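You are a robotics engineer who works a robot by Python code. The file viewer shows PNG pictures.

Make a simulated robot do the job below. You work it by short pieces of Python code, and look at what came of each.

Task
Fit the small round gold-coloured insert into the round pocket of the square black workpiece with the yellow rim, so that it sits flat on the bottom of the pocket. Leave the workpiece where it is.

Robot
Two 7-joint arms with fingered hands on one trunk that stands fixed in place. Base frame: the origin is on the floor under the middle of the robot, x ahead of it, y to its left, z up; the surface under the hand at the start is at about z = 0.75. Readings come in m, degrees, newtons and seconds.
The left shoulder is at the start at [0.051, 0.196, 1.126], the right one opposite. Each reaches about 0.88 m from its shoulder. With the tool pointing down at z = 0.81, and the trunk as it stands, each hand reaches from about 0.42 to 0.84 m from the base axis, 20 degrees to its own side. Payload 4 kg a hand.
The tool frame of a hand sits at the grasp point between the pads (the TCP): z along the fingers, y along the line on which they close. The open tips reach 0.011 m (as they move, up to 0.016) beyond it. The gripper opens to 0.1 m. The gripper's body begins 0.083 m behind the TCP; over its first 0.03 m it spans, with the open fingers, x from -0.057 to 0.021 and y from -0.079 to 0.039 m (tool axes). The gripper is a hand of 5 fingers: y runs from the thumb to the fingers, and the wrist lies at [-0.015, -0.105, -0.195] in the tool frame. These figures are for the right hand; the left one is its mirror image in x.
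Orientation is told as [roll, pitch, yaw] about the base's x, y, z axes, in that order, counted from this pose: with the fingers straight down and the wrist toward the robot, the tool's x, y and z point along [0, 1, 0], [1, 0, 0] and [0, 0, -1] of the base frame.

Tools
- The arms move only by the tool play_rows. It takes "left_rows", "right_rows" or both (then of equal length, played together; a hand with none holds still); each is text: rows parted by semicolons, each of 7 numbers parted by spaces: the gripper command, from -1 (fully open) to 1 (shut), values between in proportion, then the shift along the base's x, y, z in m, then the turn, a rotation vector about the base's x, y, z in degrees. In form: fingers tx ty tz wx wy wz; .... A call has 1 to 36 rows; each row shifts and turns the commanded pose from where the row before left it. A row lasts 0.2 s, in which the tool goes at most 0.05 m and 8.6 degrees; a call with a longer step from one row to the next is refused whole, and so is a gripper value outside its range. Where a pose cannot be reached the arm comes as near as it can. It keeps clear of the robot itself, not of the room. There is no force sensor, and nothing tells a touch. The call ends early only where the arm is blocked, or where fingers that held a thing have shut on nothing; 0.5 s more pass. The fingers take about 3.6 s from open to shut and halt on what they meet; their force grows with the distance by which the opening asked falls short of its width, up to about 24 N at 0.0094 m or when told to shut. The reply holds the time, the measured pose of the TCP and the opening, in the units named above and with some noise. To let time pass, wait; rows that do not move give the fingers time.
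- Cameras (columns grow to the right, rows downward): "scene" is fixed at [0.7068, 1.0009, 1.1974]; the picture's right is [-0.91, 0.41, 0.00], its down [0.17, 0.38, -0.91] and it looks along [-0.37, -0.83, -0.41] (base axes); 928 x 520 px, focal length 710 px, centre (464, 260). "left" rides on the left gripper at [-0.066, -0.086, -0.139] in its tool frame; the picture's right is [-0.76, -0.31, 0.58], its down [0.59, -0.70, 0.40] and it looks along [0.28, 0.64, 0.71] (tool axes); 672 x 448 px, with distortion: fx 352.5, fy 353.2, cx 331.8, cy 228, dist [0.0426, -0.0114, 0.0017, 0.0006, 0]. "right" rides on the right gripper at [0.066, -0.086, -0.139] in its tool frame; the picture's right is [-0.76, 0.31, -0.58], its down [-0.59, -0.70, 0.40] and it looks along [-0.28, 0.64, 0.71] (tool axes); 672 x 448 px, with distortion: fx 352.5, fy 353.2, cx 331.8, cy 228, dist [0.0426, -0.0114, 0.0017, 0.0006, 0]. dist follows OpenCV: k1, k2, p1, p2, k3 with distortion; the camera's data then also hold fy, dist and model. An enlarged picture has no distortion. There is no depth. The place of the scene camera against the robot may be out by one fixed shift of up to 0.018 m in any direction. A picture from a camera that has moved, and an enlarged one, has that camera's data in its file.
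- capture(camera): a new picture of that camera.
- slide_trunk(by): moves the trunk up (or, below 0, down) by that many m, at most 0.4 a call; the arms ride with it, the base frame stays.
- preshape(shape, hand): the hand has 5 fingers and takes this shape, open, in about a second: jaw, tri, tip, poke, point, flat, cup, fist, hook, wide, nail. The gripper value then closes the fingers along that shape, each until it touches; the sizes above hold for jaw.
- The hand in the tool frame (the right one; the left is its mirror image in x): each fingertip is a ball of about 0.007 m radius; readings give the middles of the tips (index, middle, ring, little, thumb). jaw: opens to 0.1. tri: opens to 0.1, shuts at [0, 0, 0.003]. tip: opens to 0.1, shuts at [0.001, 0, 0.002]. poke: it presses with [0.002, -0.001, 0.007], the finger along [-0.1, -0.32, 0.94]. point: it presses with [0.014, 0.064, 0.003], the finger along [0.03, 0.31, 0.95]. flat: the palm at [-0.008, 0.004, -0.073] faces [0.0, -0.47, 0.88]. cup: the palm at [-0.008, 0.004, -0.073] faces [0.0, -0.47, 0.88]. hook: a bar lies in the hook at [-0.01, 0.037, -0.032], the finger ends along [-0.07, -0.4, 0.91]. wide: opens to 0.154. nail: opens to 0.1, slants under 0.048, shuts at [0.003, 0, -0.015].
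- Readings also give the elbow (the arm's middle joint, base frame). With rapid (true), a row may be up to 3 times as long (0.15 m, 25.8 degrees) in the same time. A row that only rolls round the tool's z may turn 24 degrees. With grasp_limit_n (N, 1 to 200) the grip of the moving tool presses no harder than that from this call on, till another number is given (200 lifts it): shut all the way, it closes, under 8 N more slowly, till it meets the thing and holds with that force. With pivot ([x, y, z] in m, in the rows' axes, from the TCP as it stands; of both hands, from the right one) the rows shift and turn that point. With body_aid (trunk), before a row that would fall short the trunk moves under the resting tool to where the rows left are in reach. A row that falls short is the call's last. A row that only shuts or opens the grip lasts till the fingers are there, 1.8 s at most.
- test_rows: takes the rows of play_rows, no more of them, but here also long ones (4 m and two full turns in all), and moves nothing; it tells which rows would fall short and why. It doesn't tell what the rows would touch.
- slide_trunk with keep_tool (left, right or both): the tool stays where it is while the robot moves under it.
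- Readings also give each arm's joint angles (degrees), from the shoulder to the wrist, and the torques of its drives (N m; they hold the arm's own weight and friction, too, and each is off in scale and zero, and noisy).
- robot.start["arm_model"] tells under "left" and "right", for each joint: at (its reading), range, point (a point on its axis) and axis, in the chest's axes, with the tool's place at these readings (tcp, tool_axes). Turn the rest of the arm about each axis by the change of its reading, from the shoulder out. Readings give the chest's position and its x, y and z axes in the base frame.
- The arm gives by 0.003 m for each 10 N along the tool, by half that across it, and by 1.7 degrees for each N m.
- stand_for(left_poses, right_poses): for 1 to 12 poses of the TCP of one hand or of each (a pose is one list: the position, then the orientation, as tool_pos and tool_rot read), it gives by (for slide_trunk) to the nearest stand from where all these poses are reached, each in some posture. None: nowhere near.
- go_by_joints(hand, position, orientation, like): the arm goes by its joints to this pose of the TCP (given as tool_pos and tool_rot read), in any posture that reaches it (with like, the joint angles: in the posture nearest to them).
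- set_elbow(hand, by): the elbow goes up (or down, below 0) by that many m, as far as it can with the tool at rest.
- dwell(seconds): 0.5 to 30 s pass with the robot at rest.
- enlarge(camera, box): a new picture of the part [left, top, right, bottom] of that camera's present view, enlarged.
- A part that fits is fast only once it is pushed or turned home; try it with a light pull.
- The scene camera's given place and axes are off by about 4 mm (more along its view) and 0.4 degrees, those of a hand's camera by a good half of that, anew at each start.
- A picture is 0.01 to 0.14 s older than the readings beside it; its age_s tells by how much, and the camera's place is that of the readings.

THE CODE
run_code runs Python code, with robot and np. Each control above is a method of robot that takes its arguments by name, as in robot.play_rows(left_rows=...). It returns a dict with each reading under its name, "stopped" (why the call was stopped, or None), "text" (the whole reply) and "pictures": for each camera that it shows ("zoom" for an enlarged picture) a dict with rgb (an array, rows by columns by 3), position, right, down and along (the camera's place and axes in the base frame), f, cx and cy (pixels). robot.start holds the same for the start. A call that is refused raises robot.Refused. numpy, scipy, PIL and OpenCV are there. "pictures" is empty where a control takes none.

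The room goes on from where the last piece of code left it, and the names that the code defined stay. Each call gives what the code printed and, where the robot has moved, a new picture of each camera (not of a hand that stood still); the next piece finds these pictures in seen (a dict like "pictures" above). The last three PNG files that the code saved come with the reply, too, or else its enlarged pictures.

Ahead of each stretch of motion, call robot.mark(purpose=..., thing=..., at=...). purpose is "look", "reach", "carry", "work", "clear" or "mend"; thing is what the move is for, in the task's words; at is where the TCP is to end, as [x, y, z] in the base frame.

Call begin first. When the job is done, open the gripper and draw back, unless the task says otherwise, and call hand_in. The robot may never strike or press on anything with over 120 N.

Request:
begin()

```text
The code runs in /workdir/runs/start0.
time: 0.0
left_tool_pos: [0.3485, 0.518, 0.9914]
left_tool_rot: [0.1, -0.1, 0.0]
left_finger_gap: 0.0999
left_shape: jaw
left_fingertips: [[-0.0056, 0.0552, 0.0], [0.0107, 0.0568, 0.0039], [0.0271, 0.058, -0.0001], [0.0423, 0.0528, -0.0212], [0.0, -0.0581, 0.003]]
left_joint angles: [-14.8, 58.3, 60.9, 118.0, 75.2, -96.9, -0.3]
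left_joint torques: [1.63, 14.25, 5.19, 2.02, 0.03, 0.78, 0.09]
left_elbow: [0.0077, 0.4999, 0.972]
right_tool_pos: [0.4433, 0.0838, 1.0344]
right_tool_rot: [0.0, 0.0, 0.0]
right_finger_gap: 0.0999
right_shape: jaw
right_fingertips: [[0.0052, 0.0546, 0.0001], [-0.0108, 0.0573, 0.0041], [-0.0282, 0.0572, -0.0008], [-0.0426, 0.0533, -0.0212], [-0.0004, -0.0581, 0.0024]]
right_joint angles: [104.3, 12.4, -79.2, 115.4, -114.1, 104.9, -82.9]
right_joint torques: [15.12, 0.48, 7.08, -1.01, -0.79, 0.02, 0.06]
right_elbow: [0.3878, -0.2422, 1.1828]
trunk travel left (down, up): [-0.325, 0.422]
chest position: [0.0322, 0.0008, 1.1277]
chest axes: [[0.9946, -0.0002, -0.1037], [0.0002, 1.0, -0.0002], [0.1037, 0.0002, 0.9946]]
at 0 s; pictures: scene, right, left
```

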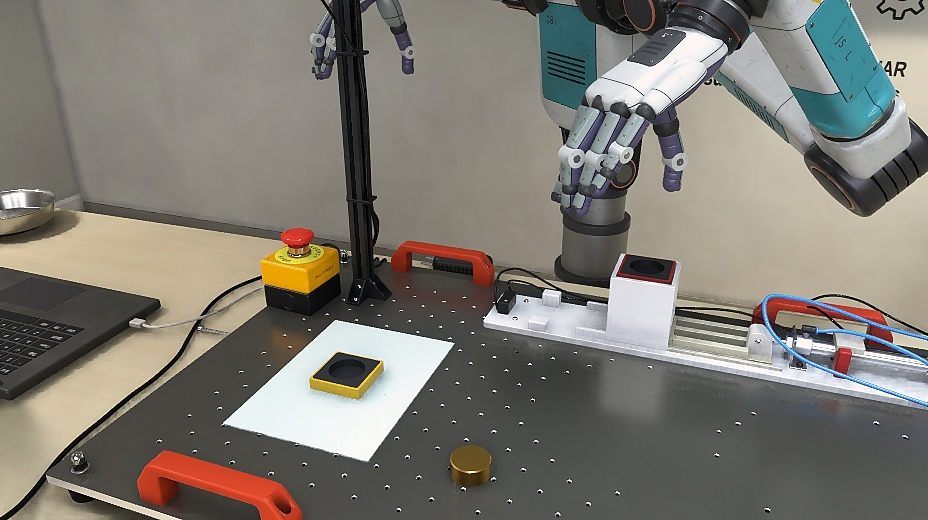

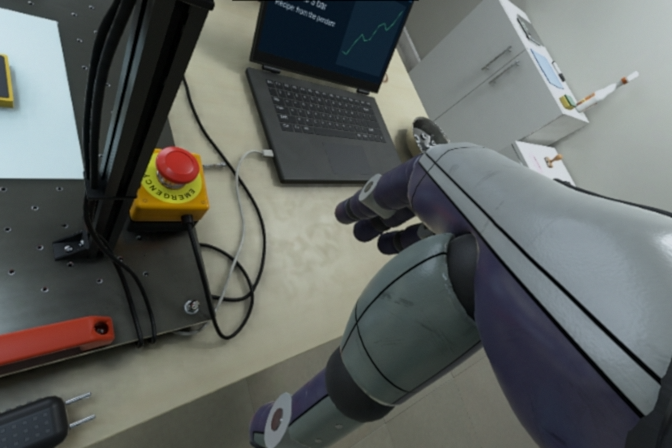

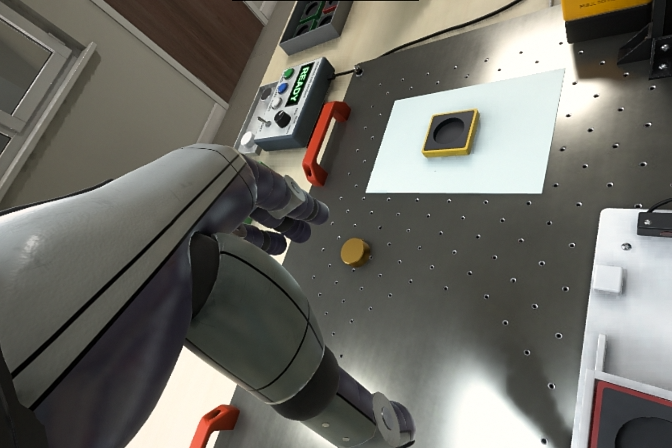

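```python
from PIL import Image
import cv2
S=robot.start
print(S.keys())
for k,p in S['pictures'].items():
    print(k,{a:(b if a!='rgb' else b.shape) for a,b in p.items()})
print(S['arm_model'])
Z={}
Z['s_ins']=robot.enlarge(camera='scene',box=[420,430,520,500])['pictures']['zoom']
Z['s_wp']=robot.enlarge(camera='scene',box=[290,335,400,415])['pictures']['zoom']
Z['l_wp']=robot.enlarge(camera='left',box=[400,95,500,170])['pictures']['zoom']
for k,p in Z.items():
    print(k,{a:(b if a!='rgb' else b.shape) for a,b in p.items()})
```

```text
dict_keys(['stopped', 'text', 'time', 'left_tool_pos', 'left_tool_rot', 'left_finger_gap', 'left_shape', 'left_fingertips', 'left_joint angles', 'left_joint torques', 'left_elbow', 'right_tool_pos', 'right_tool_rot', 'right_finger_gap', 'right_shape', 'right_fingertips', 'right_joint angles', 'right_joint torques', 'right_elbow', 'trunk travel left (down, up)', 'chest position', 'chest axes', 'pictures', 'arm_model'])
scene {'position': array([0.7068, 1.0009, 1.1974]), 'right': array([-0.9131,  0.4078,  0.    ]), 'down': array([ 0.169 ,  0.3785, -0.91  ]), 'along': array([-0.3711, -0.8309, -0.4145]), 'f': 710.4, 'cx': 464.0, 'cy': 260.0, 'age_s': 0.097, 'rgb': (520, 928, 3)}
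right {'position': array([0.3571, 0.1517, 1.174 ]), 'right': array([ 0.3067, -0.7569,  0.5771]), 'down': array([-0.7019, -0.5894, -0.4   ]), 'along': array([ 0.6428, -0.2824, -0.712 ]), 'f': 352.5, 'cx': 331.8, 'cy': 228.0, 'fy': 353.2, 'dist': array([ 0.0426, -0.0114,  0.0017,  0.0006,  0.    ]), 'model': 'radial', 'age_s': 0.112, 'rgb': (448, 672, 3)}
left {'position': array([0.2627, 0.4512, 1.1309]), 'right': array([-0.3071, -0.7578, -0.5758]), 'down': array([-0.7031,  0.5884, -0.3993]), 'along': array([ 0.6415,  0.2822, -0.7133]), 'f': 352.5, 'cx': 331.8, 'cy': 228.0, 'fy': 353.2, 'dist': array([ 0.0426, -0.0114,  0.0017,  0.0006,  0.    ]), 'model': 'radial', 'age_s': 0.087, 'rgb': (448, 672, 3)}
{'left': {'at': [-14.76, 58.33, 60.91, 118.01, 75.2, -96.89, -0.32], 'range': [[-66.0, 170.0], [-23.0, 147.0], [-147.0, 147.0], [2.0, 144.0], [-164.0, 164.0], [-115.0, 115.0], [-172.0, 172.0]], 'point': [[0.0196, 0.125, 0.0003], [0.0196, 0.196, 0.0003], [0.0058, 0.2836, -0.052], [-0.0062, 0.5021, -0.1558], [0.065, 0.532, -0.0834], [0.2039, 0.5331, 0.0812], [0.2414, 0.5331, 0.041]], 'axis': [[0.0, -1.0, -0.0002], [0.9671, 0.0001, -0.2544], [0.1336, -0.8512, 0.5076], [0.7399, -0.2551, -0.6225], [-0.6449, -0.0053, -0.7643], [0.0037, -1.0, 0.0038], [-0.6814, 0.0002, 0.7319]], 'slides': [False, False, False, False, False, False, False], 'tcp': [0.3287, 0.5181, -0.1018], 'tool_axes': [[0.0003, 1.0, 0.0], [0.9946, -0.0003, 0.1037], [0.1037, -0.0001, -0.9946]]}, 'right': {'at': [104.34, 12.38, -79.24, 115.37, -114.14, 104.93, -82.88], 'range': [[-66.0, 170.0], [-23.0, 147.0], [-147.0, 147.0], [2.0, 144.0], [-164.0, 164.0], [-115.0, 115.0], [-172.0, 172.0]], 'point': [[0.0196, -0.1254, 0.0002], [0.0196, -0.1964, 0.0002], [0.117, -0.2185, 0.0252], [0.3491, -0.2408, 0.0904], [0.3505,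 -0.1369, 0.111], [0.2939, 0.0696, 0.134], [0.3314, 0.0696, 0.0938]], 'axis': [[0.0, -1.0, -0.0002], [0.248, 0.0002, -0.9688], [0.9463, -0.2144, 0.2422], [-0.2824, -0.1826, 0.9418], [-0.2629, 0.9589, 0.107], [-0.7264, -0.1237, -0.6761], [0.6813, -0.0001, -0.732]], 'slides': [False, False, False, False, False, False, False], 'tcp': [0.4187, 0.0846, -0.049], 'tool_axes': [[0.0002, 1.0, 0.0001], [0.9946, -0.0002, 0.1036], [0.1036, 0.0, -0.9946]]}}
s_ins {'position': array([0.7068, 1.0009, 1.1974]), 'right': array([-0.9131,  0.4078,  0.    ]), 'down': array([ 0.169 ,  0.3785, -0.91  ]), 'along': array([-0.3711, -0.8309, -0.4145]), 'f': 5277.2, 'cx': 419.4, 'cy': -1262.9, 'age_s': 0.097, 'rgb': (520, 928, 3)}
s_wp {'position': array([0.7068, 1.0009, 1.1974]), 'right': array([-0.9131,  0.4078,  0.    ]), 'down': array([ 0.169 ,  0.3785, -0.91  ]), 'along': array([-0.3711, -0.8309, -0.4145]), 'f': 4617.6, 'cx': 1237.5, 'cy': -487.5, 'age_s': 0.097, 'rgb': (520, 928, 3)}
l_wp {'position': array([0.2627, 0.4512, 1.1309]), 'right': array([-0.3071, -0.7578, -0.5758]), 'down': array([-0.7031,  0.5884, -0.3993]), 'along': array([ 0.6415,  0.2822, -0.7133]), 'f': 2117.0, 'cx': -367.4, 'cy': 792.9, 'age_s': 0.087, 'rgb': (448, 672, 3)}
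at 0 s; pictures: 002_zoom.png, 003_zoom.png, 004_zoom.png
```

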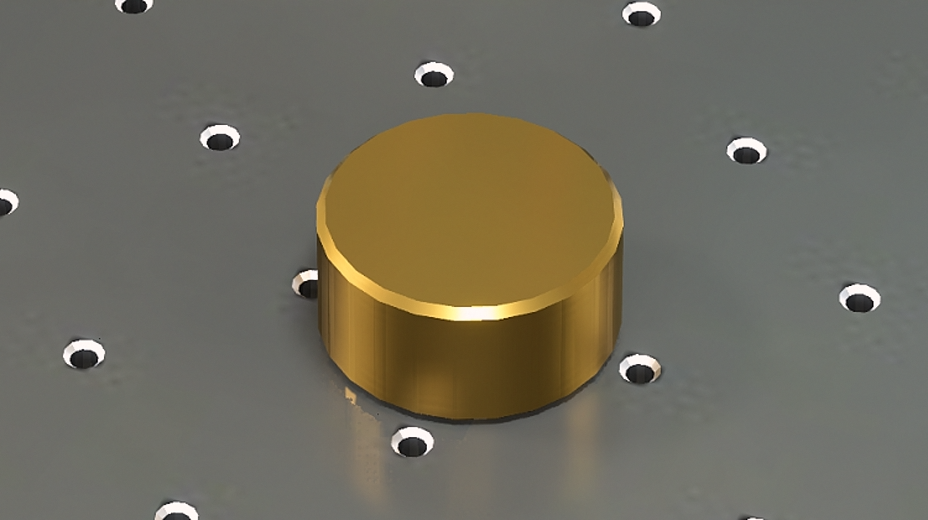

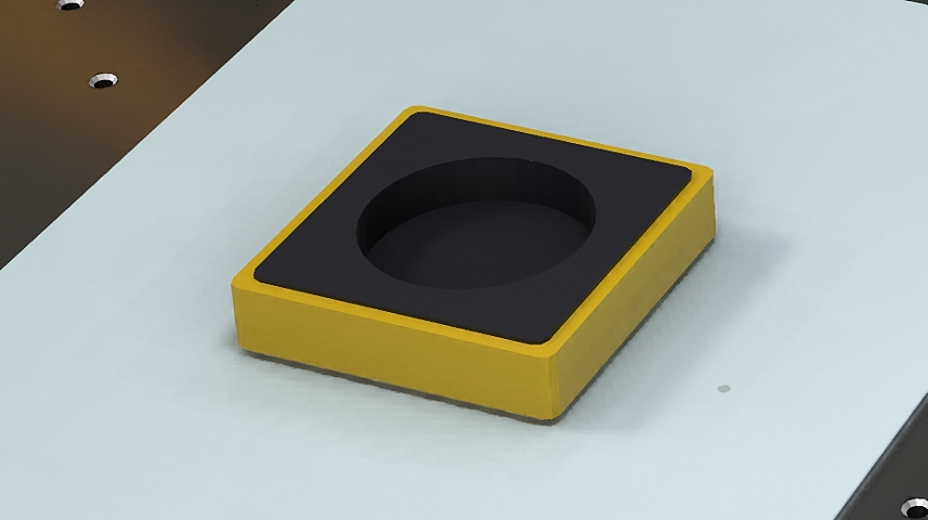

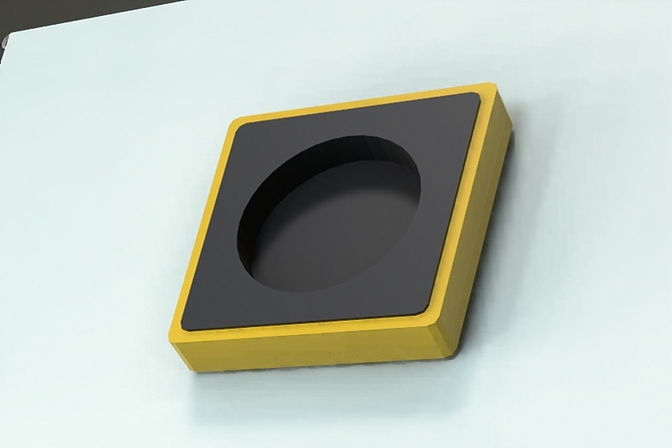

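```python
Z['l_ins']=robot.enlarge(camera='left',box=[310,220,400,285])['pictures']['zoom']
Z['l_all']=robot.enlarge(camera='left',box=[330,50,630,290])['pictures']['zoom']
Z['s_all']=robot.enlarge(camera='scene',box=[200,300,560,510])['pictures']['zoom']
for k,p in Z.items():
    print(k,{a:(b if a!='rgb' else b.shape) for a,b in p.items() if a in('f','cx','cy')})
```

```text
s_ins {'f': 5277.2, 'cx': 419.4, 'cy': -1262.9}
s_wp {'f': 4617.6, 'cx': 1237.5, 'cy': -487.5}
l_wp {'f': 2117.0, 'cx': -367.4, 'cy': 792.9}
l_ins {'f': 2439.2, 'cx': 175.7, 'cy': 55.3}
l_all {'f': 663.1, 'cx': 64.1, 'cy': 331.7}
s_all {'f': 1759.1, 'cx': 672.0, 'cy': -99.0}
at 0 s; pictures: 005_zoom.png, 006_zoom.png, 007_zoom.png
```

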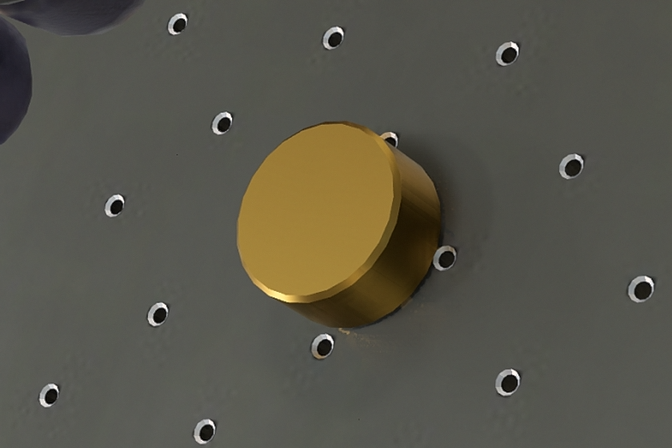

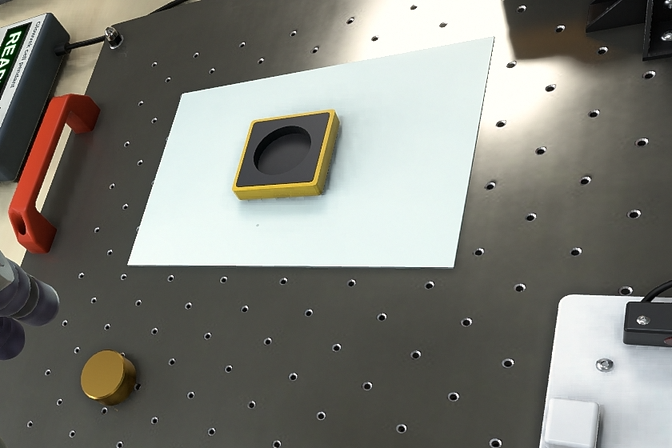

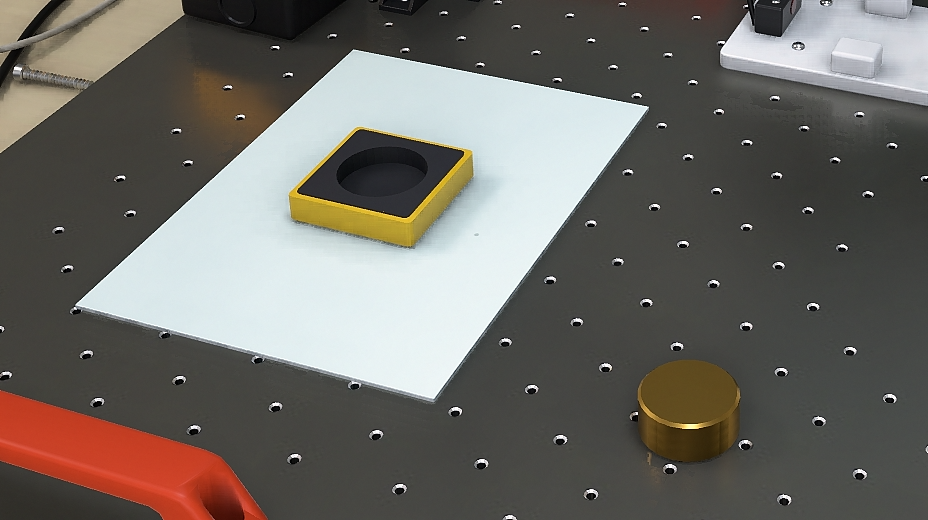

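```python
def ray(p,uv):
    u,v=uv
    if 'dist' in p and p.get('dist') is not None:
        K=np.array([[p['f'],0,p['cx']],[0,p.get('fy',p['f']),p['cy']],[0,0,1]])
        x,y=cv2.undistortPoints(np.array([[[u,v]]],float),K,np.array(p['dist'],float))[0,0]
    else:
        x=(u-p['cx'])/p['f']; y=(v-p['cy'])/p['f']
    d=x*np.array(p['right'])+y*np.array(p['down'])+np.array(p['along'])
    return np.array(p['position']),d/np.linalg.norm(d)
def tri(*obs):
    A=np.zeros((3,3));b=np.zeros(3);rs=[ray(p,uv) for p,uv in obs]
    for o,d in rs:
        M=np.eye(3)-np.outer(d,d);A+=M;b+=M@o
    X=np.linalg.solve(A,b)
    return X,[np.round((np.eye(3)-np.outer(d,d))@(o-X),4) for o,d in rs]
def onz(p,uv,z):
    o,d=ray(p,uv);return o+d*(z-o[2])/d[2]
def proj(p,X):
    X=np.atleast_2d(X)-p['position']
    c=np.stack([X@p['right'],X@p['down'],X@p['along']],1)
    if 'dist' in p:
        K=np.array([[p['f'],0,p['cx']],[0,p.get('fy',p['f']),p['cy']],[0,0,1]])
        return cv2.projectPoints(c,np.zeros(3),np.zeros(3),K,np.array(p['dist'],float))[0][:,0]
    return np.stack([p['cx']+p['f']*c[:,0]/c[:,2],p['cy']+p['f']*c[:,1]/c[:,2]],1)
np.set_printoptions(precision=4,suppress=True,linewidth=150)
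print('ins',tri((Z['s_ins'],(470,210)),(Z['l_ins'],(316,208))))
print('pocket',tri((Z['s_wp'],(476,223)),(Z['l_wp'],(329,214))))
for a,b in zip([(353,50),(649,106),(434,400),(75,305),(476,235)],[(494,37),(454,267),(128,264),(181,93),(257.5,225.5)]):
    print(tri((Z['s_all'],a),(Z['l_all'],b)))
for a,b in zip([(412,441),(640,369),(434,74),(220,137),(84,353),(860,297),(747,150)],[(322,346),(444,257),(507,54),(333,38),(115,205),(508,381),(641,289)]):
    print(tri((Z['s_ins'],a),(Z['l_ins'],b)))
```

```text
ins (array([0.5099, 0.5703, 0.7999]), [array([-0.0012,  0.0011, -0.0005]), array([ 0.0012, -0.0011,  0.0005])])
pocket (array([0.5676, 0.3982, 0.8   ]), [array([-0.0003,  0.0003, -0.0003]), array([ 0.0003, -0.0003,  0.0003])])
(array([0.5475, 0.2737, 0.7878]), [array([-0.,  0., -0.]), array([ 0., -0.,  0.])])
(array([0.4406, 0.3774, 0.7886]), [array([-0.0007,  0.0007, -0.0005]), array([ 0.0007, -0.0007,  0.0005])])
(array([0.5853, 0.5226, 0.7857]), [array([-0.0009,  0.0008, -0.0007]), array([ 0.0009, -0.0008,  0.0007])])
(array([0.6924, 0.4192, 0.7871]), [array([-0.0003,  0.0003, -0.0005]), array([ 0.0003, -0.0003,  0.0005])])
(array([0.5414, 0.4378, 0.7871]), [array([-0.0005,  0.0005, -0.0004]), array([ 0.0005, -0.0005,  0.0004])])
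(array([0.5129, 0.5846, 0.7739]), [array([ 0.0065, -0.0053,  0.0024]), array([-0.0065,  0.0053, -0.0024])])
(array([0.4955, 0.5665, 0.7736]), [array([-0.0077,  0.007 , -0.0031]), array([ 0.0077, -0.007 ,  0.0031])])
(array([0.5063, 0.5329, 0.7961]), [array([-0.0073,  0.0068, -0.004 ]), array([ 0.0073, -0.0068,  0.004 ])])
(array([0.5335, 0.5522, 0.805 ]), [array([-0.0016,  0.0014, -0.0009]), array([ 0.0016, -0.0014,  0.0009])])
(array([0.5502, 0.5964, 0.8058]), [array([ 0.0109, -0.0086,  0.0051]), array([-0.0109,  0.0086, -0.0051])])
(array([0.467 , 0.5665, 0.7737]), [array([-0.008 ,  0.0072, -0.0026]), array([ 0.008 , -0.0072,  0.0026])])
(array([0.4667, 0.5378, 0.7742]), [array([-0.0077,  0.007 , -0.003 ]), array([ 0.0077, -0.007 ,  0.003 ])])
at 0 s; pictures: none, as the robot has not moved
```

```python
def topdown(p,z,x0,x1,y0,y1,res=0.0007):
    xs=np.arange(x1,x0,-res);ys=np.arange(y1,y0,-res)
    X,Y=np.meshgrid(xs,ys,indexing='ij')
    P=np.stack([X.ravel(),Y.ravel(),np.full(X.size,z)],1)
    uv=proj(p,P).reshape(X.shape+(2,)).astype(np.float32)
    return cv2.remap(np.ascontiguousarray(p['rgb']),uv[...,0],uv[...,1],cv2.INTER_CUBIC)
a=topdown(S['pictures']['scene'],0.786,0.2,0.8,0.1,0.8,0.001)
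b=topdown(S['pictures']['left'],0.786,0.2,0.8,0.1,0.8,0.001)
Image.fromarray(np.hstack([a,b])).save('td.png')
a=topdown(Z['s_all'],0.786,0.4,0.72,0.27,0.63,0.0005)
b=topdown(Z['l_all'],0.786,0.4,0.72,0.27,0.63,0.0005)
Image.fromarray(np.hstack([a,b])).save('td2.png')
```

```text
at 0 s; pictures: td.png, td2.png
```

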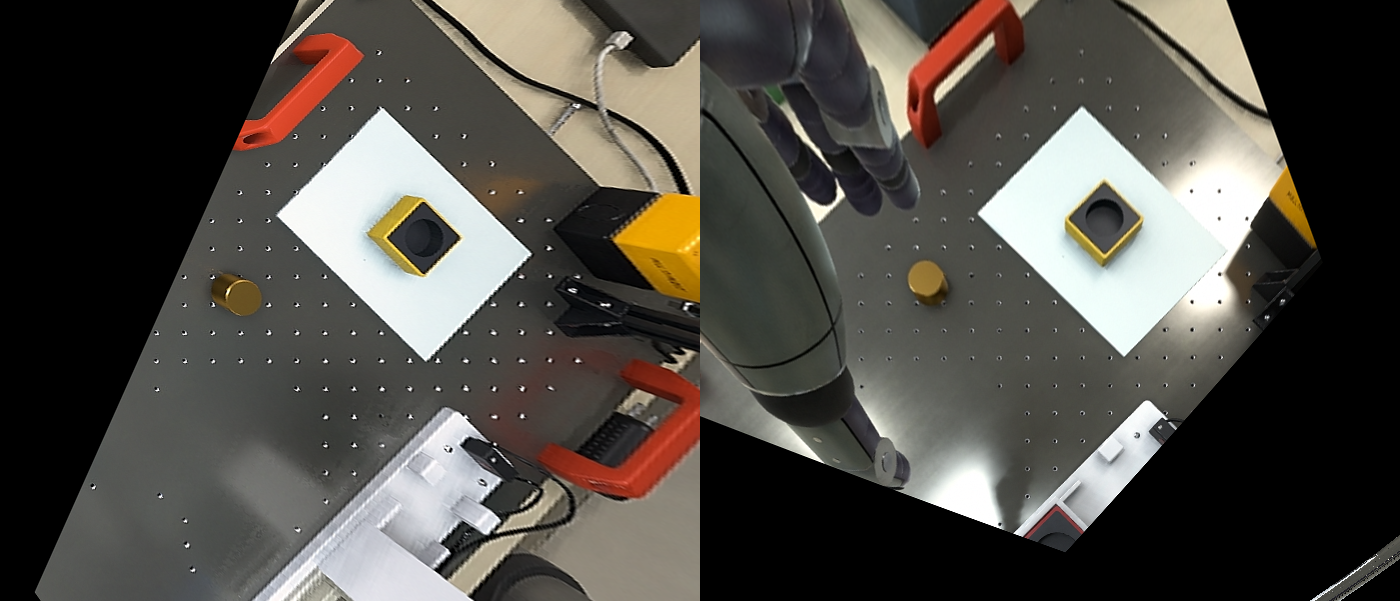

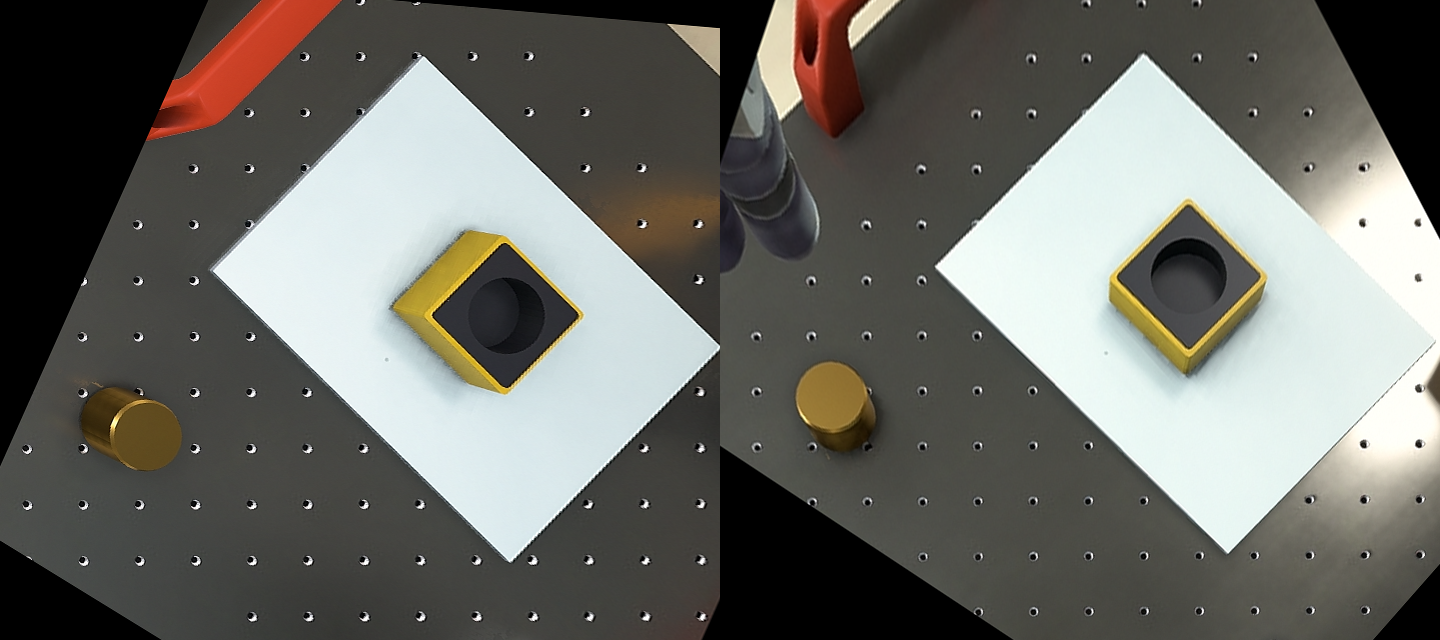

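```python
from scipy import ndimage as ndi
from scipy.optimize import least_squares
from scipy.spatial.transform import Rotation as Rot
def tiles(cam,boxes):
    return [robot.enlarge(camera=cam,box=list(map(int,b)))['pictures']['zoom'] for b in boxes]
Ts=tiles('scene',[[x,y,x+232,y+130] for y in (270,390) for x in (140,330,520)])
Tl=tiles('left',[[x,y,x+168,y+112] for y in (20,125,230,335) for x in (295,450)])
def find_holes(p,z=0.783,G=None,show=None):
    # rectify patch around each predicted grid node; find outer ring
    out=[]
    H,W=p['rgb'].shape[:2]
    g=p['rgb'].astype(np.float32).mean(2)
    for i in range(-9,10):
        for j in range(-14,8):
            X=G(i,j)
            if (X-p['position'])@p['along']<0.03: continue
            uv=proj(p,X)[0]
            if not(0<uv[0]<W and 0<uv[1]<H): continue
            res=0.0001;n=80
            d=np.arange(-n,n+1)*res
            A,B=np.meshgrid(d,d,indexing='ij')
            P=X+np.stack([A.ravel(),B.ravel(),0*A.ravel()],1)
            m=proj(p,P).reshape(A.shape+(2,)).astype(np.float32)
            inside=(m[...,0]>1)&(m[...,0]<W-2)&(m[...,1]>1)&(m[...,1]<H-2)
            if inside.mean()<0.7: continue
            im=cv2.remap(g,m[...,0],m[...,1],cv2.INTER_LINEAR,borderMode=cv2.BORDER_REPLICATE)
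            bg=cv2.medianBlur(np.clip(im,0,255).astype(np.uint8),121).astype(float)
            mask=np.abs(im-bg)>np.maximum(22,0.2*bg)
            mask=ndi.binary_fill_holes(ndi.binary_closing(mask,iterations=4))
            lab,nl=ndi.label(mask)
            for l in range(1,nl+1):
                mm=lab==l
                if not(600<mm.sum()<2600) or not inside[ndi.binary_dilation(mm,iterations=2)].all(): continue
                cnt=max(cv2.findContours(mm.astype(np.uint8),cv2.RETR_EXTERNAL,cv2.CHAIN_APPROX_NONE)[0],key=len)[:,0].astype(float)
                r=least_squares(lambda q:np.hypot(*(cnt-q[:2]).T)-q[2],[*cnt.mean(0),20],loss='soft_l1')
                e=np.sqrt(np.mean(r.fun**2))
                if e>2.0: continue
                C=X+np.array([(r.x[1]-n)*res,(r.x[0]-n)*res,0])
                out.append((i,j,proj(p,C)[0],r.x[2]*res,e,C-X))
    return out
Gs=lambda i,j:np.array([0.5238+i*0.0281,0.5607+j*0.0281,0.786])
Gl=lambda i,j:np.array([0.5244+i*0.0277,0.5565+j*0.0277,0.786])
Hs=[find_holes(p,G=Gs) for p in Ts];Hl=[find_holes(p,G=Gl) for p in Tl]
print([len(h) for h in Hs],[len(h) for h in Hl])
def draw(p,h):
    im=p['rgb'].copy()
    for i,j,uv,r,e,_ in h:
        cv2.drawMarker(im,tuple(np.round(uv).astype(int)),(255,0,0),cv2.MARKER_CROSS,8,1)
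        cv2.putText(im,f'{i},{j}',tuple(np.round(uv+[10,0]).astype(int)),0,0.4,(0,255,0))
    return im
Image.fromarray(draw(Ts[4],Hs[4])).save('a.png');Image.fromarray(draw(Tl[4],Hl[4])).save('b.png')
print(np.mean([h[3] for H in Hs for h in H]),np.mean([h[3] for H in Hl for h in H]))
```

```text
[10, 39, 9, 13, 30, 8] [9, 5, 20, 9, 23, 13, 0, 2]
0.0025076149876848293 0.0023847137277664427
at 0 s; pictures: a.png, b.png
```

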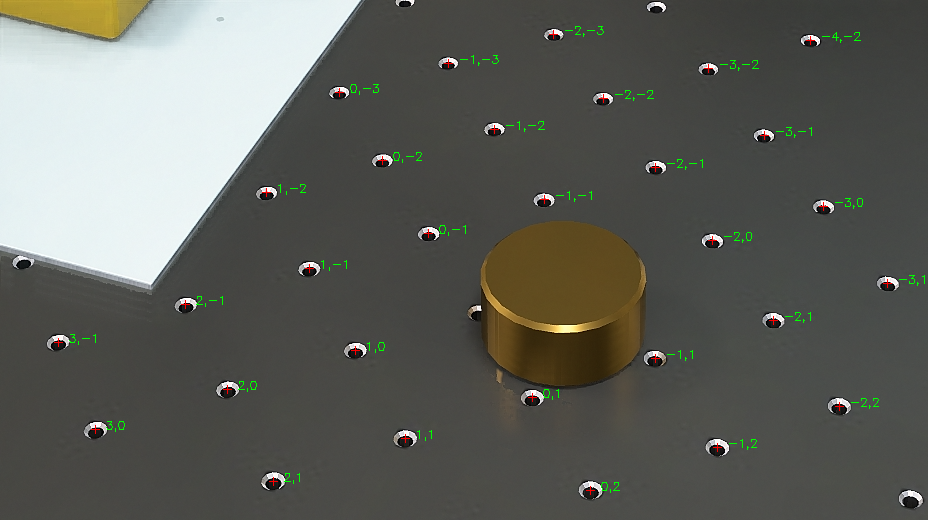

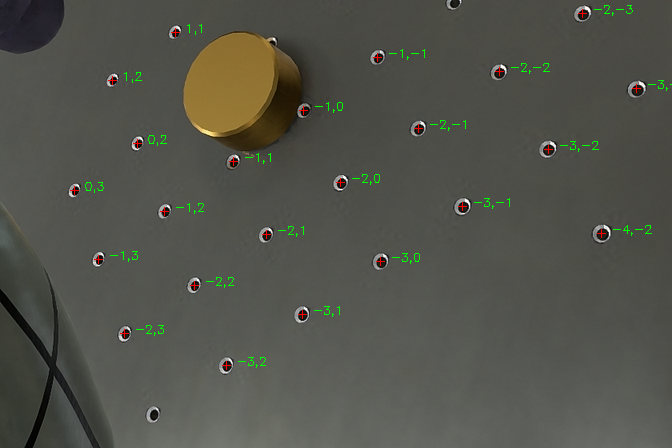

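```python
Tr=tiles('right',[[0,170,168,282],[0,240,168,352]])
Gr=lambda i,j:np.array([0.5244+i*0.0281,0.5595+j*0.0281,0.783])
Hr=[find_holes(p,G=Gr) for p in Tr];print([len(h) for h in Hr],[h[5] for h in Hr[0]])
Image.fromarray(draw(Tr[0],Hr[0])).save('a.png')
def corr(p,d):
    # d: 3 shift + 3 rotvec in camera axes
    R=np.stack([p['right'],p['down'],p['along']],1)
    U,_,V=np.linalg.svd(R);R=U@V
    q=dict(p);R2=R@Rot.from_rotvec(d[3:]).as_matrix()
    q['position']=p['position']+R@d[:3];q['right'],q['down'],q['along']=R2.T
    return q
VIEWS=[('scene',Ts,Hs),('left',Tl,Hl),('right',Tr,Hr)]
def gridf(b):
    c,s=np.cos(b[3]),np.sin(b[3])
    return lambda i,j:np.array([b[0]+b[4]*(c*i-s*j),b[1]+b[4]*(s*i+c*j),b[2]])
OFF={'scene':5,'left':11,'right':17}
def BA(pitch_sig=0.0003):
    def f(x):
        G=gridf(x[:5]);r=[]
        for k,(cam,T,H) in enumerate(VIEWS):
            d=x[OFF[cam]:OFF[cam]+6]+x[23+6*k:29+6*k]
            for p,h in zip(T,H):
                if not h: continue
                q=corr(p,d);P=np.array([G(a[0],a[1]) for a in h])
                dist=((P-q['position'])@q['along'])[:,None]
                e=((proj(q,P)-np.array([a[2] for a in h]))*dist/p['f']/0.00012).ravel()
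                r.append(np.sign(e)*np.sqrt(2*(np.sqrt(1+e*e)-1)))
        n=sum(len(a) for a in r)
        r.append([(x[4]-0.028284)/pitch_sig])
        r+= [x[5:8]/0.008,x[8:11]/0.005,x[11:14]/0.0018,x[14:17]/0.003,x[17:20]/0.0018,x[20:23]/0.003]
        for k in range(len(VIEWS)): r+=[x[23+6*k:26+6*k]/0.0003,x[26+6*k:29+6*k]/0.001]
        f.n=n
        return np.concatenate(r)
    x0=np.zeros(23+6*len(VIEWS));x0[:5]=[0.524,0.559,0.783,0,0.0282]
    r=least_squares(f,x0,x_scale=1e-3)
    sd=np.sqrt(np.diag(np.linalg.inv(r.jac.T@r.jac)))
    print('board',r.x[:4],'pitch',r.x[4],'sd',sd[:5],'rms',np.sqrt(np.mean(r.fun[:f.n]**2)))
    for c in OFF: print(c,r.x[OFF[c]:OFF[c]+6],sd[OFF[c]:OFF[c]+6])
    return r.x
xb=BA(0.002);xb=BA(0.00001)
```

```text
[4, 6] [array([ 0.0054, -0.0008,  0.    ]), array([ 0.0053, -0.0004,  0.    ]), array([ 0.0053, -0.0009,  0.    ]), array([ 0.0053, -0.0008,  0.    ])]
board [0.5278 0.5579 0.7818 0.0028] pitch 0.028000592512041855 sd [0.002  0.002  0.0028 0.002  0.0002] rms 0.36744145602360556
scene [-0.004   0.0019  0.0024 -0.0022 -0.0009  0.002 ] [0.0021 0.0023 0.0049 0.001  0.002  0.0013]
left [-0.0001 -0.0001 -0.0006  0.0004  0.0002  0.0019] [0.0014 0.0015 0.0013 0.0014 0.0012 0.0016]
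right [-0.0004 -0.0001  0.0003 -0.0009 -0.0012 -0.0027] [0.0016 0.0014 0.0014 0.0023 0.0024 0.002 ]
board [0.53   0.5601 0.778  0.0029] pitch 0.028283188701541447 sd [0.0014 0.0014 0.0013 0.002  0.    ] rms 0.37084140975716423
scene [-0.0048  0.0047 -0.0048 -0.0022 -0.001   0.0019] [0.002  0.0013 0.0014 0.001  0.002  0.0013]
left [-0.0006  0.001  -0.0004  0.0004  0.0002  0.0018] [0.0014 0.0014 0.0013 0.0014 0.0012 0.0016]
right [ 0.0009  0.0004  0.0007 -0.001  -0.0002 -0.0031] [0.0013 0.0014 0.0013 0.0023 0.0024 0.002 ]
at 0 s; pictures: a.png
```

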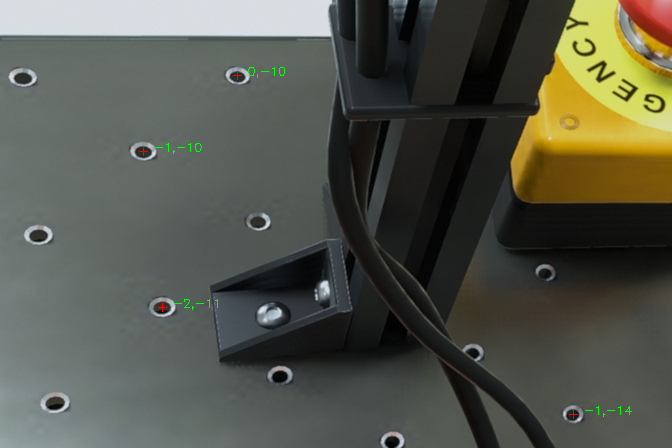

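```python
xb=BA(0.0003)
def C(p,k): 
    cam=VIEWS[k][0]; return corr(p,xb[OFF[cam]:OFF[cam]+6]+xb[23+6*k:29+6*k])
def circ(c,r,a=None):
    if a is None:a=np.linspace(0,2*np.pi,120,endpoint=False)
    return np.array(c)+r*np.stack([np.cos(a),np.sin(a),0*a],1)
def overlay(p,curves,sc=1,gam=1.0):
    im=(255*(p['rgb']/255.)**gam).astype(np.uint8)
    im=cv2.resize(im,None,fx=sc,fy=sc,interpolation=cv2.INTER_CUBIC)
    for P in curves:
        for uv in proj(p,P):
            cv2.circle(im,tuple(np.round((uv+0.5)*sc-0.5).astype(int)),1,(255,0,0),-1)
    return im
si,li,sw,lw=C(Z['s_ins'],0),C(Z['l_ins'],1),C(Z['s_wp'],0),C(Z['l_wp'],1)
ci,e=tri((si,(470,210)),(li,(316,208)));print(ci,e)
cp,e=tri((sw,(476,223)),(lw,(329,214)));print(cp,e)
def edge_pts(p,c,r,w=8,a=None,gam=1):
    P=circ(c,r,a);uv=proj(p,P);uv2=proj(p,circ(c,r*1.02,a));
    t=np.roll(uv,-1,0)-np.roll(uv,1,0) if a is None else np.gradient(uv,axis=0)
    n=np.stack([t[:,1],-t[:,0]],1);n/=np.linalg.norm(n,axis=1)[:,None]
    s=np.arange(-w,w+.01,0.25);img=cv2.GaussianBlur(p['rgb'].astype(np.float32),(0,0),0.8)
    m=(uv[:,None]+n[:,None]*s[None,:,None]).astype(np.float32)
    pr=cv2.remap(img,m[...,0],m[...,1],cv2.INTER_CUBIC)
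    g=np.linalg.norm(np.gradient(pr,axis=1),axis=2);k=g.argmax(1)
    return m[np.arange(len(k)),k],g.max(1)
def fitcirc(obs,c,r):
    def f(x):
        return np.concatenate([[np.hypot(*(onz(p,uv,x[2])[:2]-x[:2]))-x[3] for uv in E] for p,E in obs])*1e3
    s=least_squares(f,[*c,r],loss='cauchy',f_scale=0.1,x_scale=1e-3);return s.x,np.median(np.abs(s.fun))
print([np.hypot(*(onz(sw,uv,cp[2])-cp)[:2]) for uv in [(357,235),(596,212),(460,289),(500,157)]])
x=[*cp,0.018]
for w in (8,4):
    x,e=fitcirc([(p,edge_pts(p,x[:3],x[3],w)[0]) for p in (sw,lw)],x[:3],x[3]);print('pocket',x,e)
pk=x
print([np.hypot(*(onz(si,uv,ci[2])-ci)[:2]) for uv in [(325,210),(615,210),(470,306),(470,114),(316,215),(624,215)]])
Image.fromarray(overlay(sw,[circ(pk[:3],pk[3]),circ(pk[:3]-[0,0,0.009],pk[3])],gam=0.6)).save('a.png')
Image.fromarray(overlay(lw,[circ(pk[:3],pk[3]),circ(pk[:3]-[0,0,0.009],pk[3])],gam=0.6)).save('b.png')
```

```text
board [0.5284 0.5585 0.7807 0.0028] pitch 0.028078624246598873 sd [0.0019 0.0019 0.0025 0.002  0.0002] rms 0.36831883722
scene [-0.0042  0.0027  0.0004 -0.0022 -0.0009  0.002 ] [0.0021 0.0021 0.0043 0.001  0.002  0.0013]
left [-0.0003  0.0002 -0.0005  0.0004  0.0002  0.0018] [0.0014 0.0015 0.0013 0.0014 0.0012 0.0016]
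right [-0.0001  0.      0.0004 -0.0009 -0.0009 -0.0028] [0.0015 0.0014 0.0013 0.0023 0.0024 0.002 ]
[0.5143 0.571  0.796 ] [array([-0.0001,  0.0001, -0.    ]), array([ 0.0001, -0.0001,  0.    ])]
[0.5723 0.3969 0.7953] [array([ 0.    , -0.    ,  0.0001]), array([-0.    ,  0.    , -0.0001])]
[np.float64(0.018305724785293895), np.float64(0.018482634035966575), np.float64(0.01793871813257889), np.float64(0.019012678301729074)]
pocket [0.5724 0.3973 0.7959 0.0185] 0.0464399244059447
pocket [0.5724 0.3973 0.7959 0.0184] 0.05084657902824051
[np.float64(0.01623168918732334), np.float64(0.016458878407439332), np.float64(0.015837985802966335), np.float64(0.016471707311820905), np.float64(0.01725367298428577), np.float64(0.017469984325293814)]
at 0 s; pictures: a.png, b.png
```

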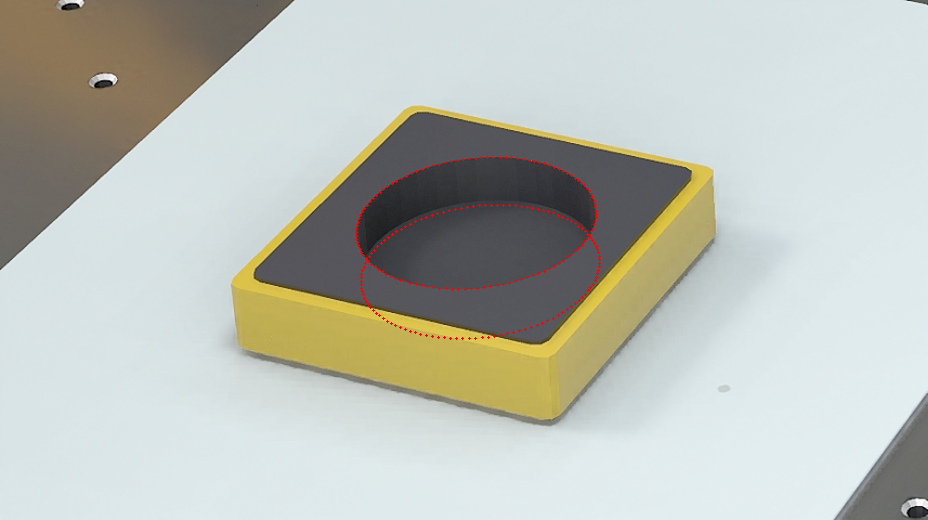

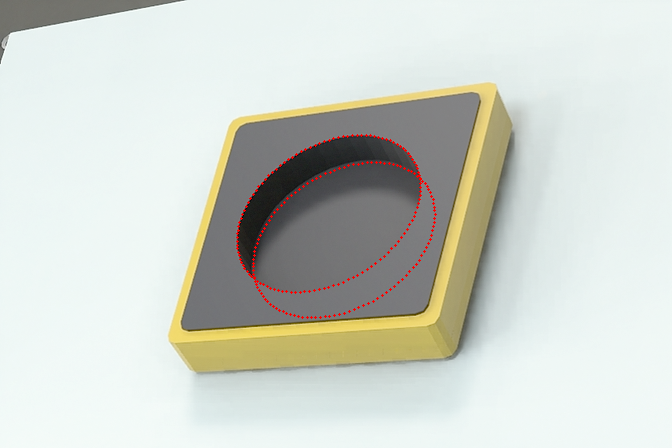

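```python
sc0=C(S['pictures']['scene'],0)
print('post foot',onz(sc0,(366,290),0.781),'red wp',onz(sc0,(640,345),0.79))
p0=np.array(S['left_tool_pos'])
def rowtxt(rows): return '; '.join(' '.join(f'{v:.5f}' for v in r) for r in rows)
W=[np.array([0.5143,0.571,0.85]),np.array([0.5143,0.571,0.798]),np.array([0.5143,0.571,0.84]),np.array([0.5724,0.3973,0.84]),np.array([0.5724,0.3973,0.805]),np.array([0.54,0.43,0.92])]
rows=[];q=p0
for w in W: rows.append([0,*(w-q),0,0,0]);q=w
print(robot.test_rows(left_rows=rowtxt(rows))['text'])
x=[*ci,0.0163]
Image.fromarray(overlay(si,[circ(ci,0.0163),circ(ci-[0,0,0.001],0.0173),circ([ci[0],ci[1],xb[2]],0.0173)])).save('a.png')
Image.fromarray(overlay(li,[circ(ci,0.0163),circ(ci-[0,0,0.001],0.0173),circ([ci[0],ci[1],xb[2]],0.0173)])).save('b.png')
Image.fromarray(robot.enlarge(camera='scene',box=[280,0,760,270])['pictures']['zoom']['rgb']).save('c.png')
```

```text
post foot [0.4955 0.2074 0.781 ] red wp [0.2679 0.4733 0.79  ]
every row is in reach
left fingertips at the last pose, as now bent (base frame): [[0.594, 0.424, 0.921], [0.596, 0.441, 0.917], [0.597, 0.458, 0.921], [0.592, 0.473, 0.942], [0.481, 0.43, 0.918]]
at 0 s; pictures: scene, a.png, b.png, c.png
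```

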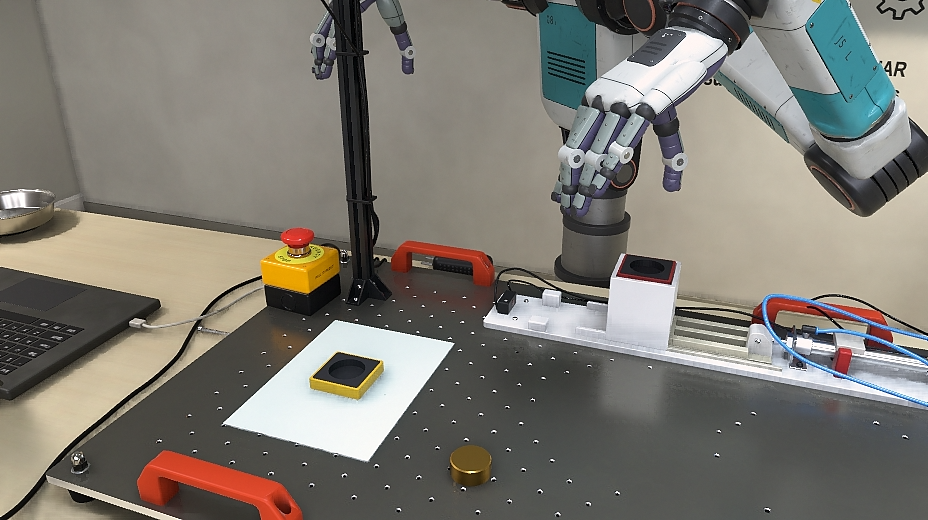

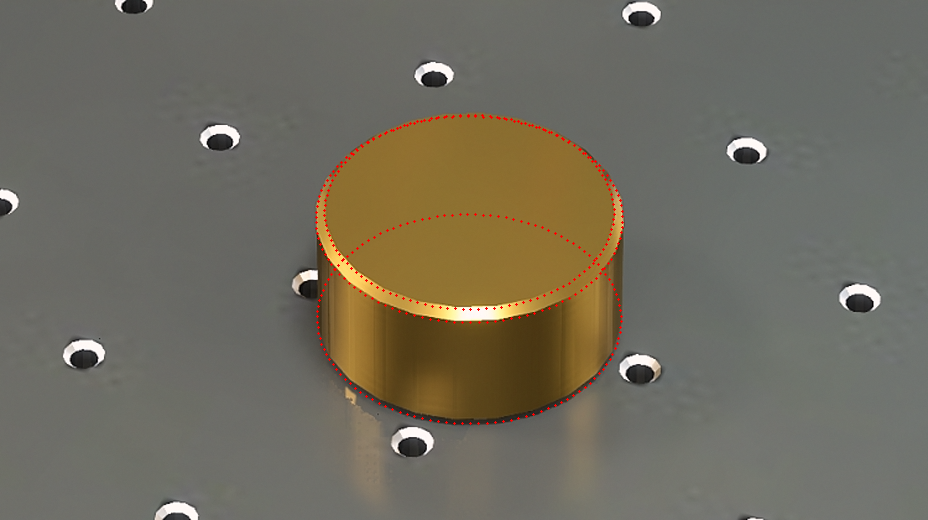

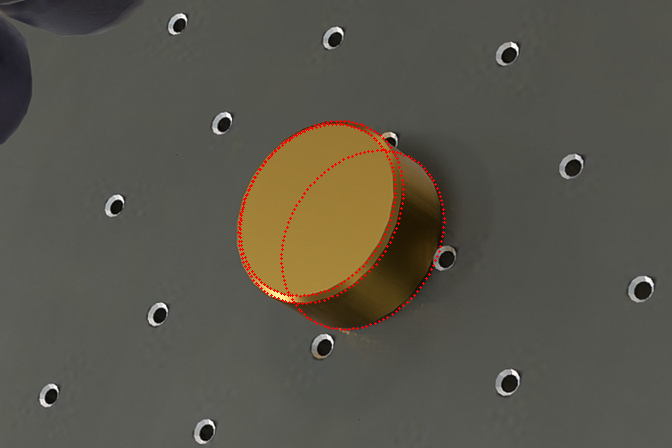

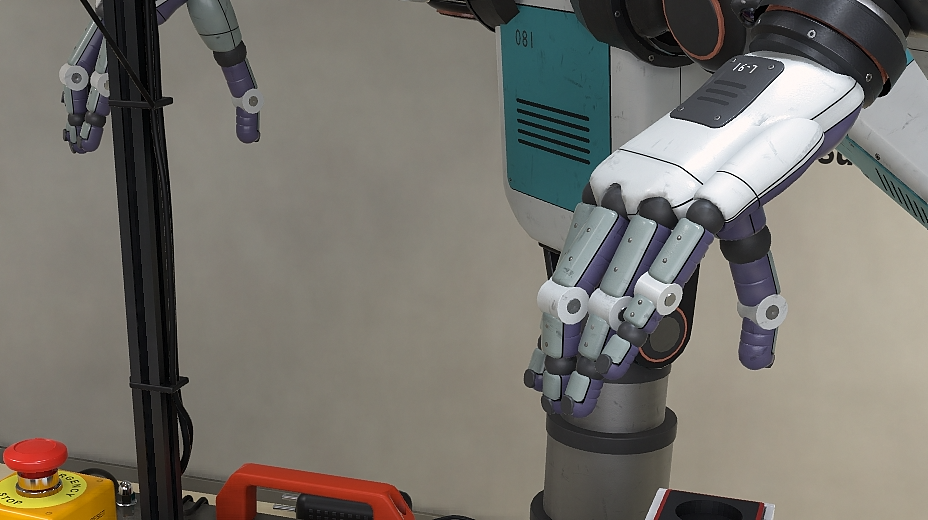

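```python
def smooth(d,n,g,w=(0,0,0)):
    t=np.linspace(0,1,n+1);s=np.diff(3*t**2-2*t**3)
    return [[g,*(np.array(d)*k),*(np.array(w)*k)] for k in s]
def show(r):
    print({k:r[k] for k in r if k.startswith('left') or k in('stopped','time','chest position')})
robot.mark(purpose='reach',thing='gold-coloured insert',at=[0.514,0.571,0.80])
r=robot.preshape(shape='tri',hand='left');show(r)
cmd=np.array([0.5143,0.5705,0.835])
r=robot.play_rows(left_rows=rowtxt(smooth(cmd-p0,12,0.0)));show(r)
R1=r
```

```text
{'stopped': None, 'time': 0.9, 'left_tool_pos': [0.3485, 0.518, 0.9915], 'left_tool_rot': [0.1, -0.1, 0.0], 'left_finger_gap': 0.0999, 'left_shape': 'tri', 'left_fingertips': [[-0.0082, 0.0552, 0.0005], [0.0085, 0.0574, 0.0036], [0.0243, -0.016, -0.0353], [0.0356, -0.0148, -0.0428], [0.0, -0.0581, 0.003]], 'left_joint angles': [-14.8, 58.3, 60.9, 118.0, 75.2, -96.9, -0.3], 'left_joint torques': [1.71, 14.49, 4.67, 2.45, 0.05, 0.75, 0.03], 'left_elbow': [0.0077, 0.4999, 0.972], 'chest position': [0.0322, 0.0008, 1.1277]}
{'stopped': None, 'time': 4.2, 'left_tool_pos': [0.5128, 0.5695, 0.8344], 'left_tool_rot': [0.1, -0.1, 0.0], 'left_finger_gap': 0.0507, 'left_shape': 'tri', 'left_fingertips': [[-0.009, 0.0311, 0.0042], [0.0086, 0.0323, 0.0045], [0.0237, -0.0166, -0.0418], [0.0331, -0.0161, -0.0482], [-0.0002, -0.033, 0.0028]], 'left_joint angles': [14.0, 65.8, 4.7, 82.7, 70.1, -62.7, -9.7], 'left_joint torques': [6.75, 17.41, 7.11, 3.44, 0.2, 0.67, 0.07], 'left_elbow': [0.1032, 0.5109, 0.9953], "left joints allow a turn about the tool's z of": [70.0, -110.0], 'chest position': [0.0322, 0.0008, 1.1277]}
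at 4 s; pictures: scene, left
```

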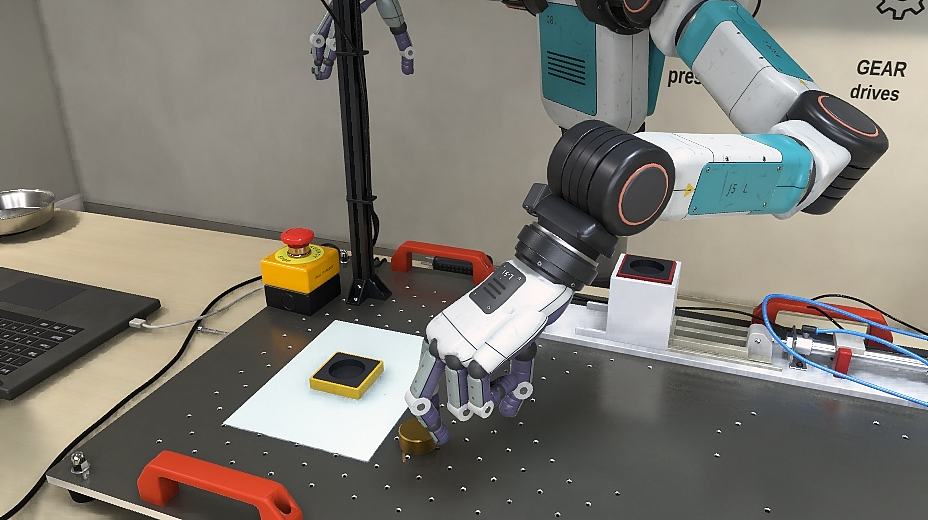

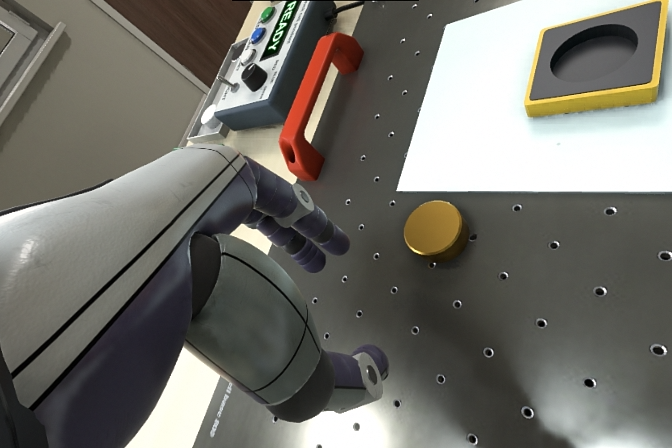

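```python
G=gridf(xb[:5])
T1=tiles('left',[[x,y,x+190,y+127] for y in (60,190,320) for x in (295,480)])
H1=[find_holes(p,G=G) for p in T1];print([len(h) for h in H1],np.mean([a[5] for h in H1 for a in h],0))
VIEWS.append(('left',T1,H1));xb=BA()
Z['l_ins1']=robot.enlarge(camera='left',box=[380,192,494,268])['pictures']['zoom']
Z['l_wp1']=robot.enlarge(camera='left',box=[492,0,672,120])['pictures']['zoom']
r=robot.enlarge(camera='scene',box=[350,395,505,482]);Z['s_ins1']=r['pictures']['zoom'];print(r['text'])
Z['s_wp1']=robot.enlarge(camera='scene',box=[290,335,400,415])['pictures']['zoom']
print('wp diff',np.abs(Z['s_wp1']['rgb'].astype(float)-Z['s_wp']['rgb'])[100:430,220:720].mean())
for k,n in (('l_ins1','a'),('l_wp1','b'),('s_ins1','c')): Image.fromarray(Z[k]['rgb']).save(n+'.png')
```

```text
[6, 0, 8, 5, 4, 2] [0.0003 0.0014 0.    ]
board [0.5289 0.5603 0.7789 0.0054] pitch 0.02821642017797045 sd [0.0014 0.0014 0.0014 0.0016 0.    ] rms 0.3742387942211016
scene [-0.0026  0.0042 -0.0034 -0.0022 -0.0032  0.0009] [0.0018 0.0014 0.0019 0.001  0.0017 0.0012]
left [-0.0002  0.0006 -0.0007 -0.001  -0.0002 -0.0006] [0.0014 0.0014 0.0013 0.0012 0.0011 0.0013]
right [ 0.0004 -0.0001  0.0007  0.0005 -0.0011 -0.0045] [0.0014 0.0014 0.0013 0.0022 0.0024 0.0019]
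5.98 times; it has an f, cx and cy of its own
wp diff 12.441123232323232
at 4 s; pictures: a.png, b.png, c.png
```

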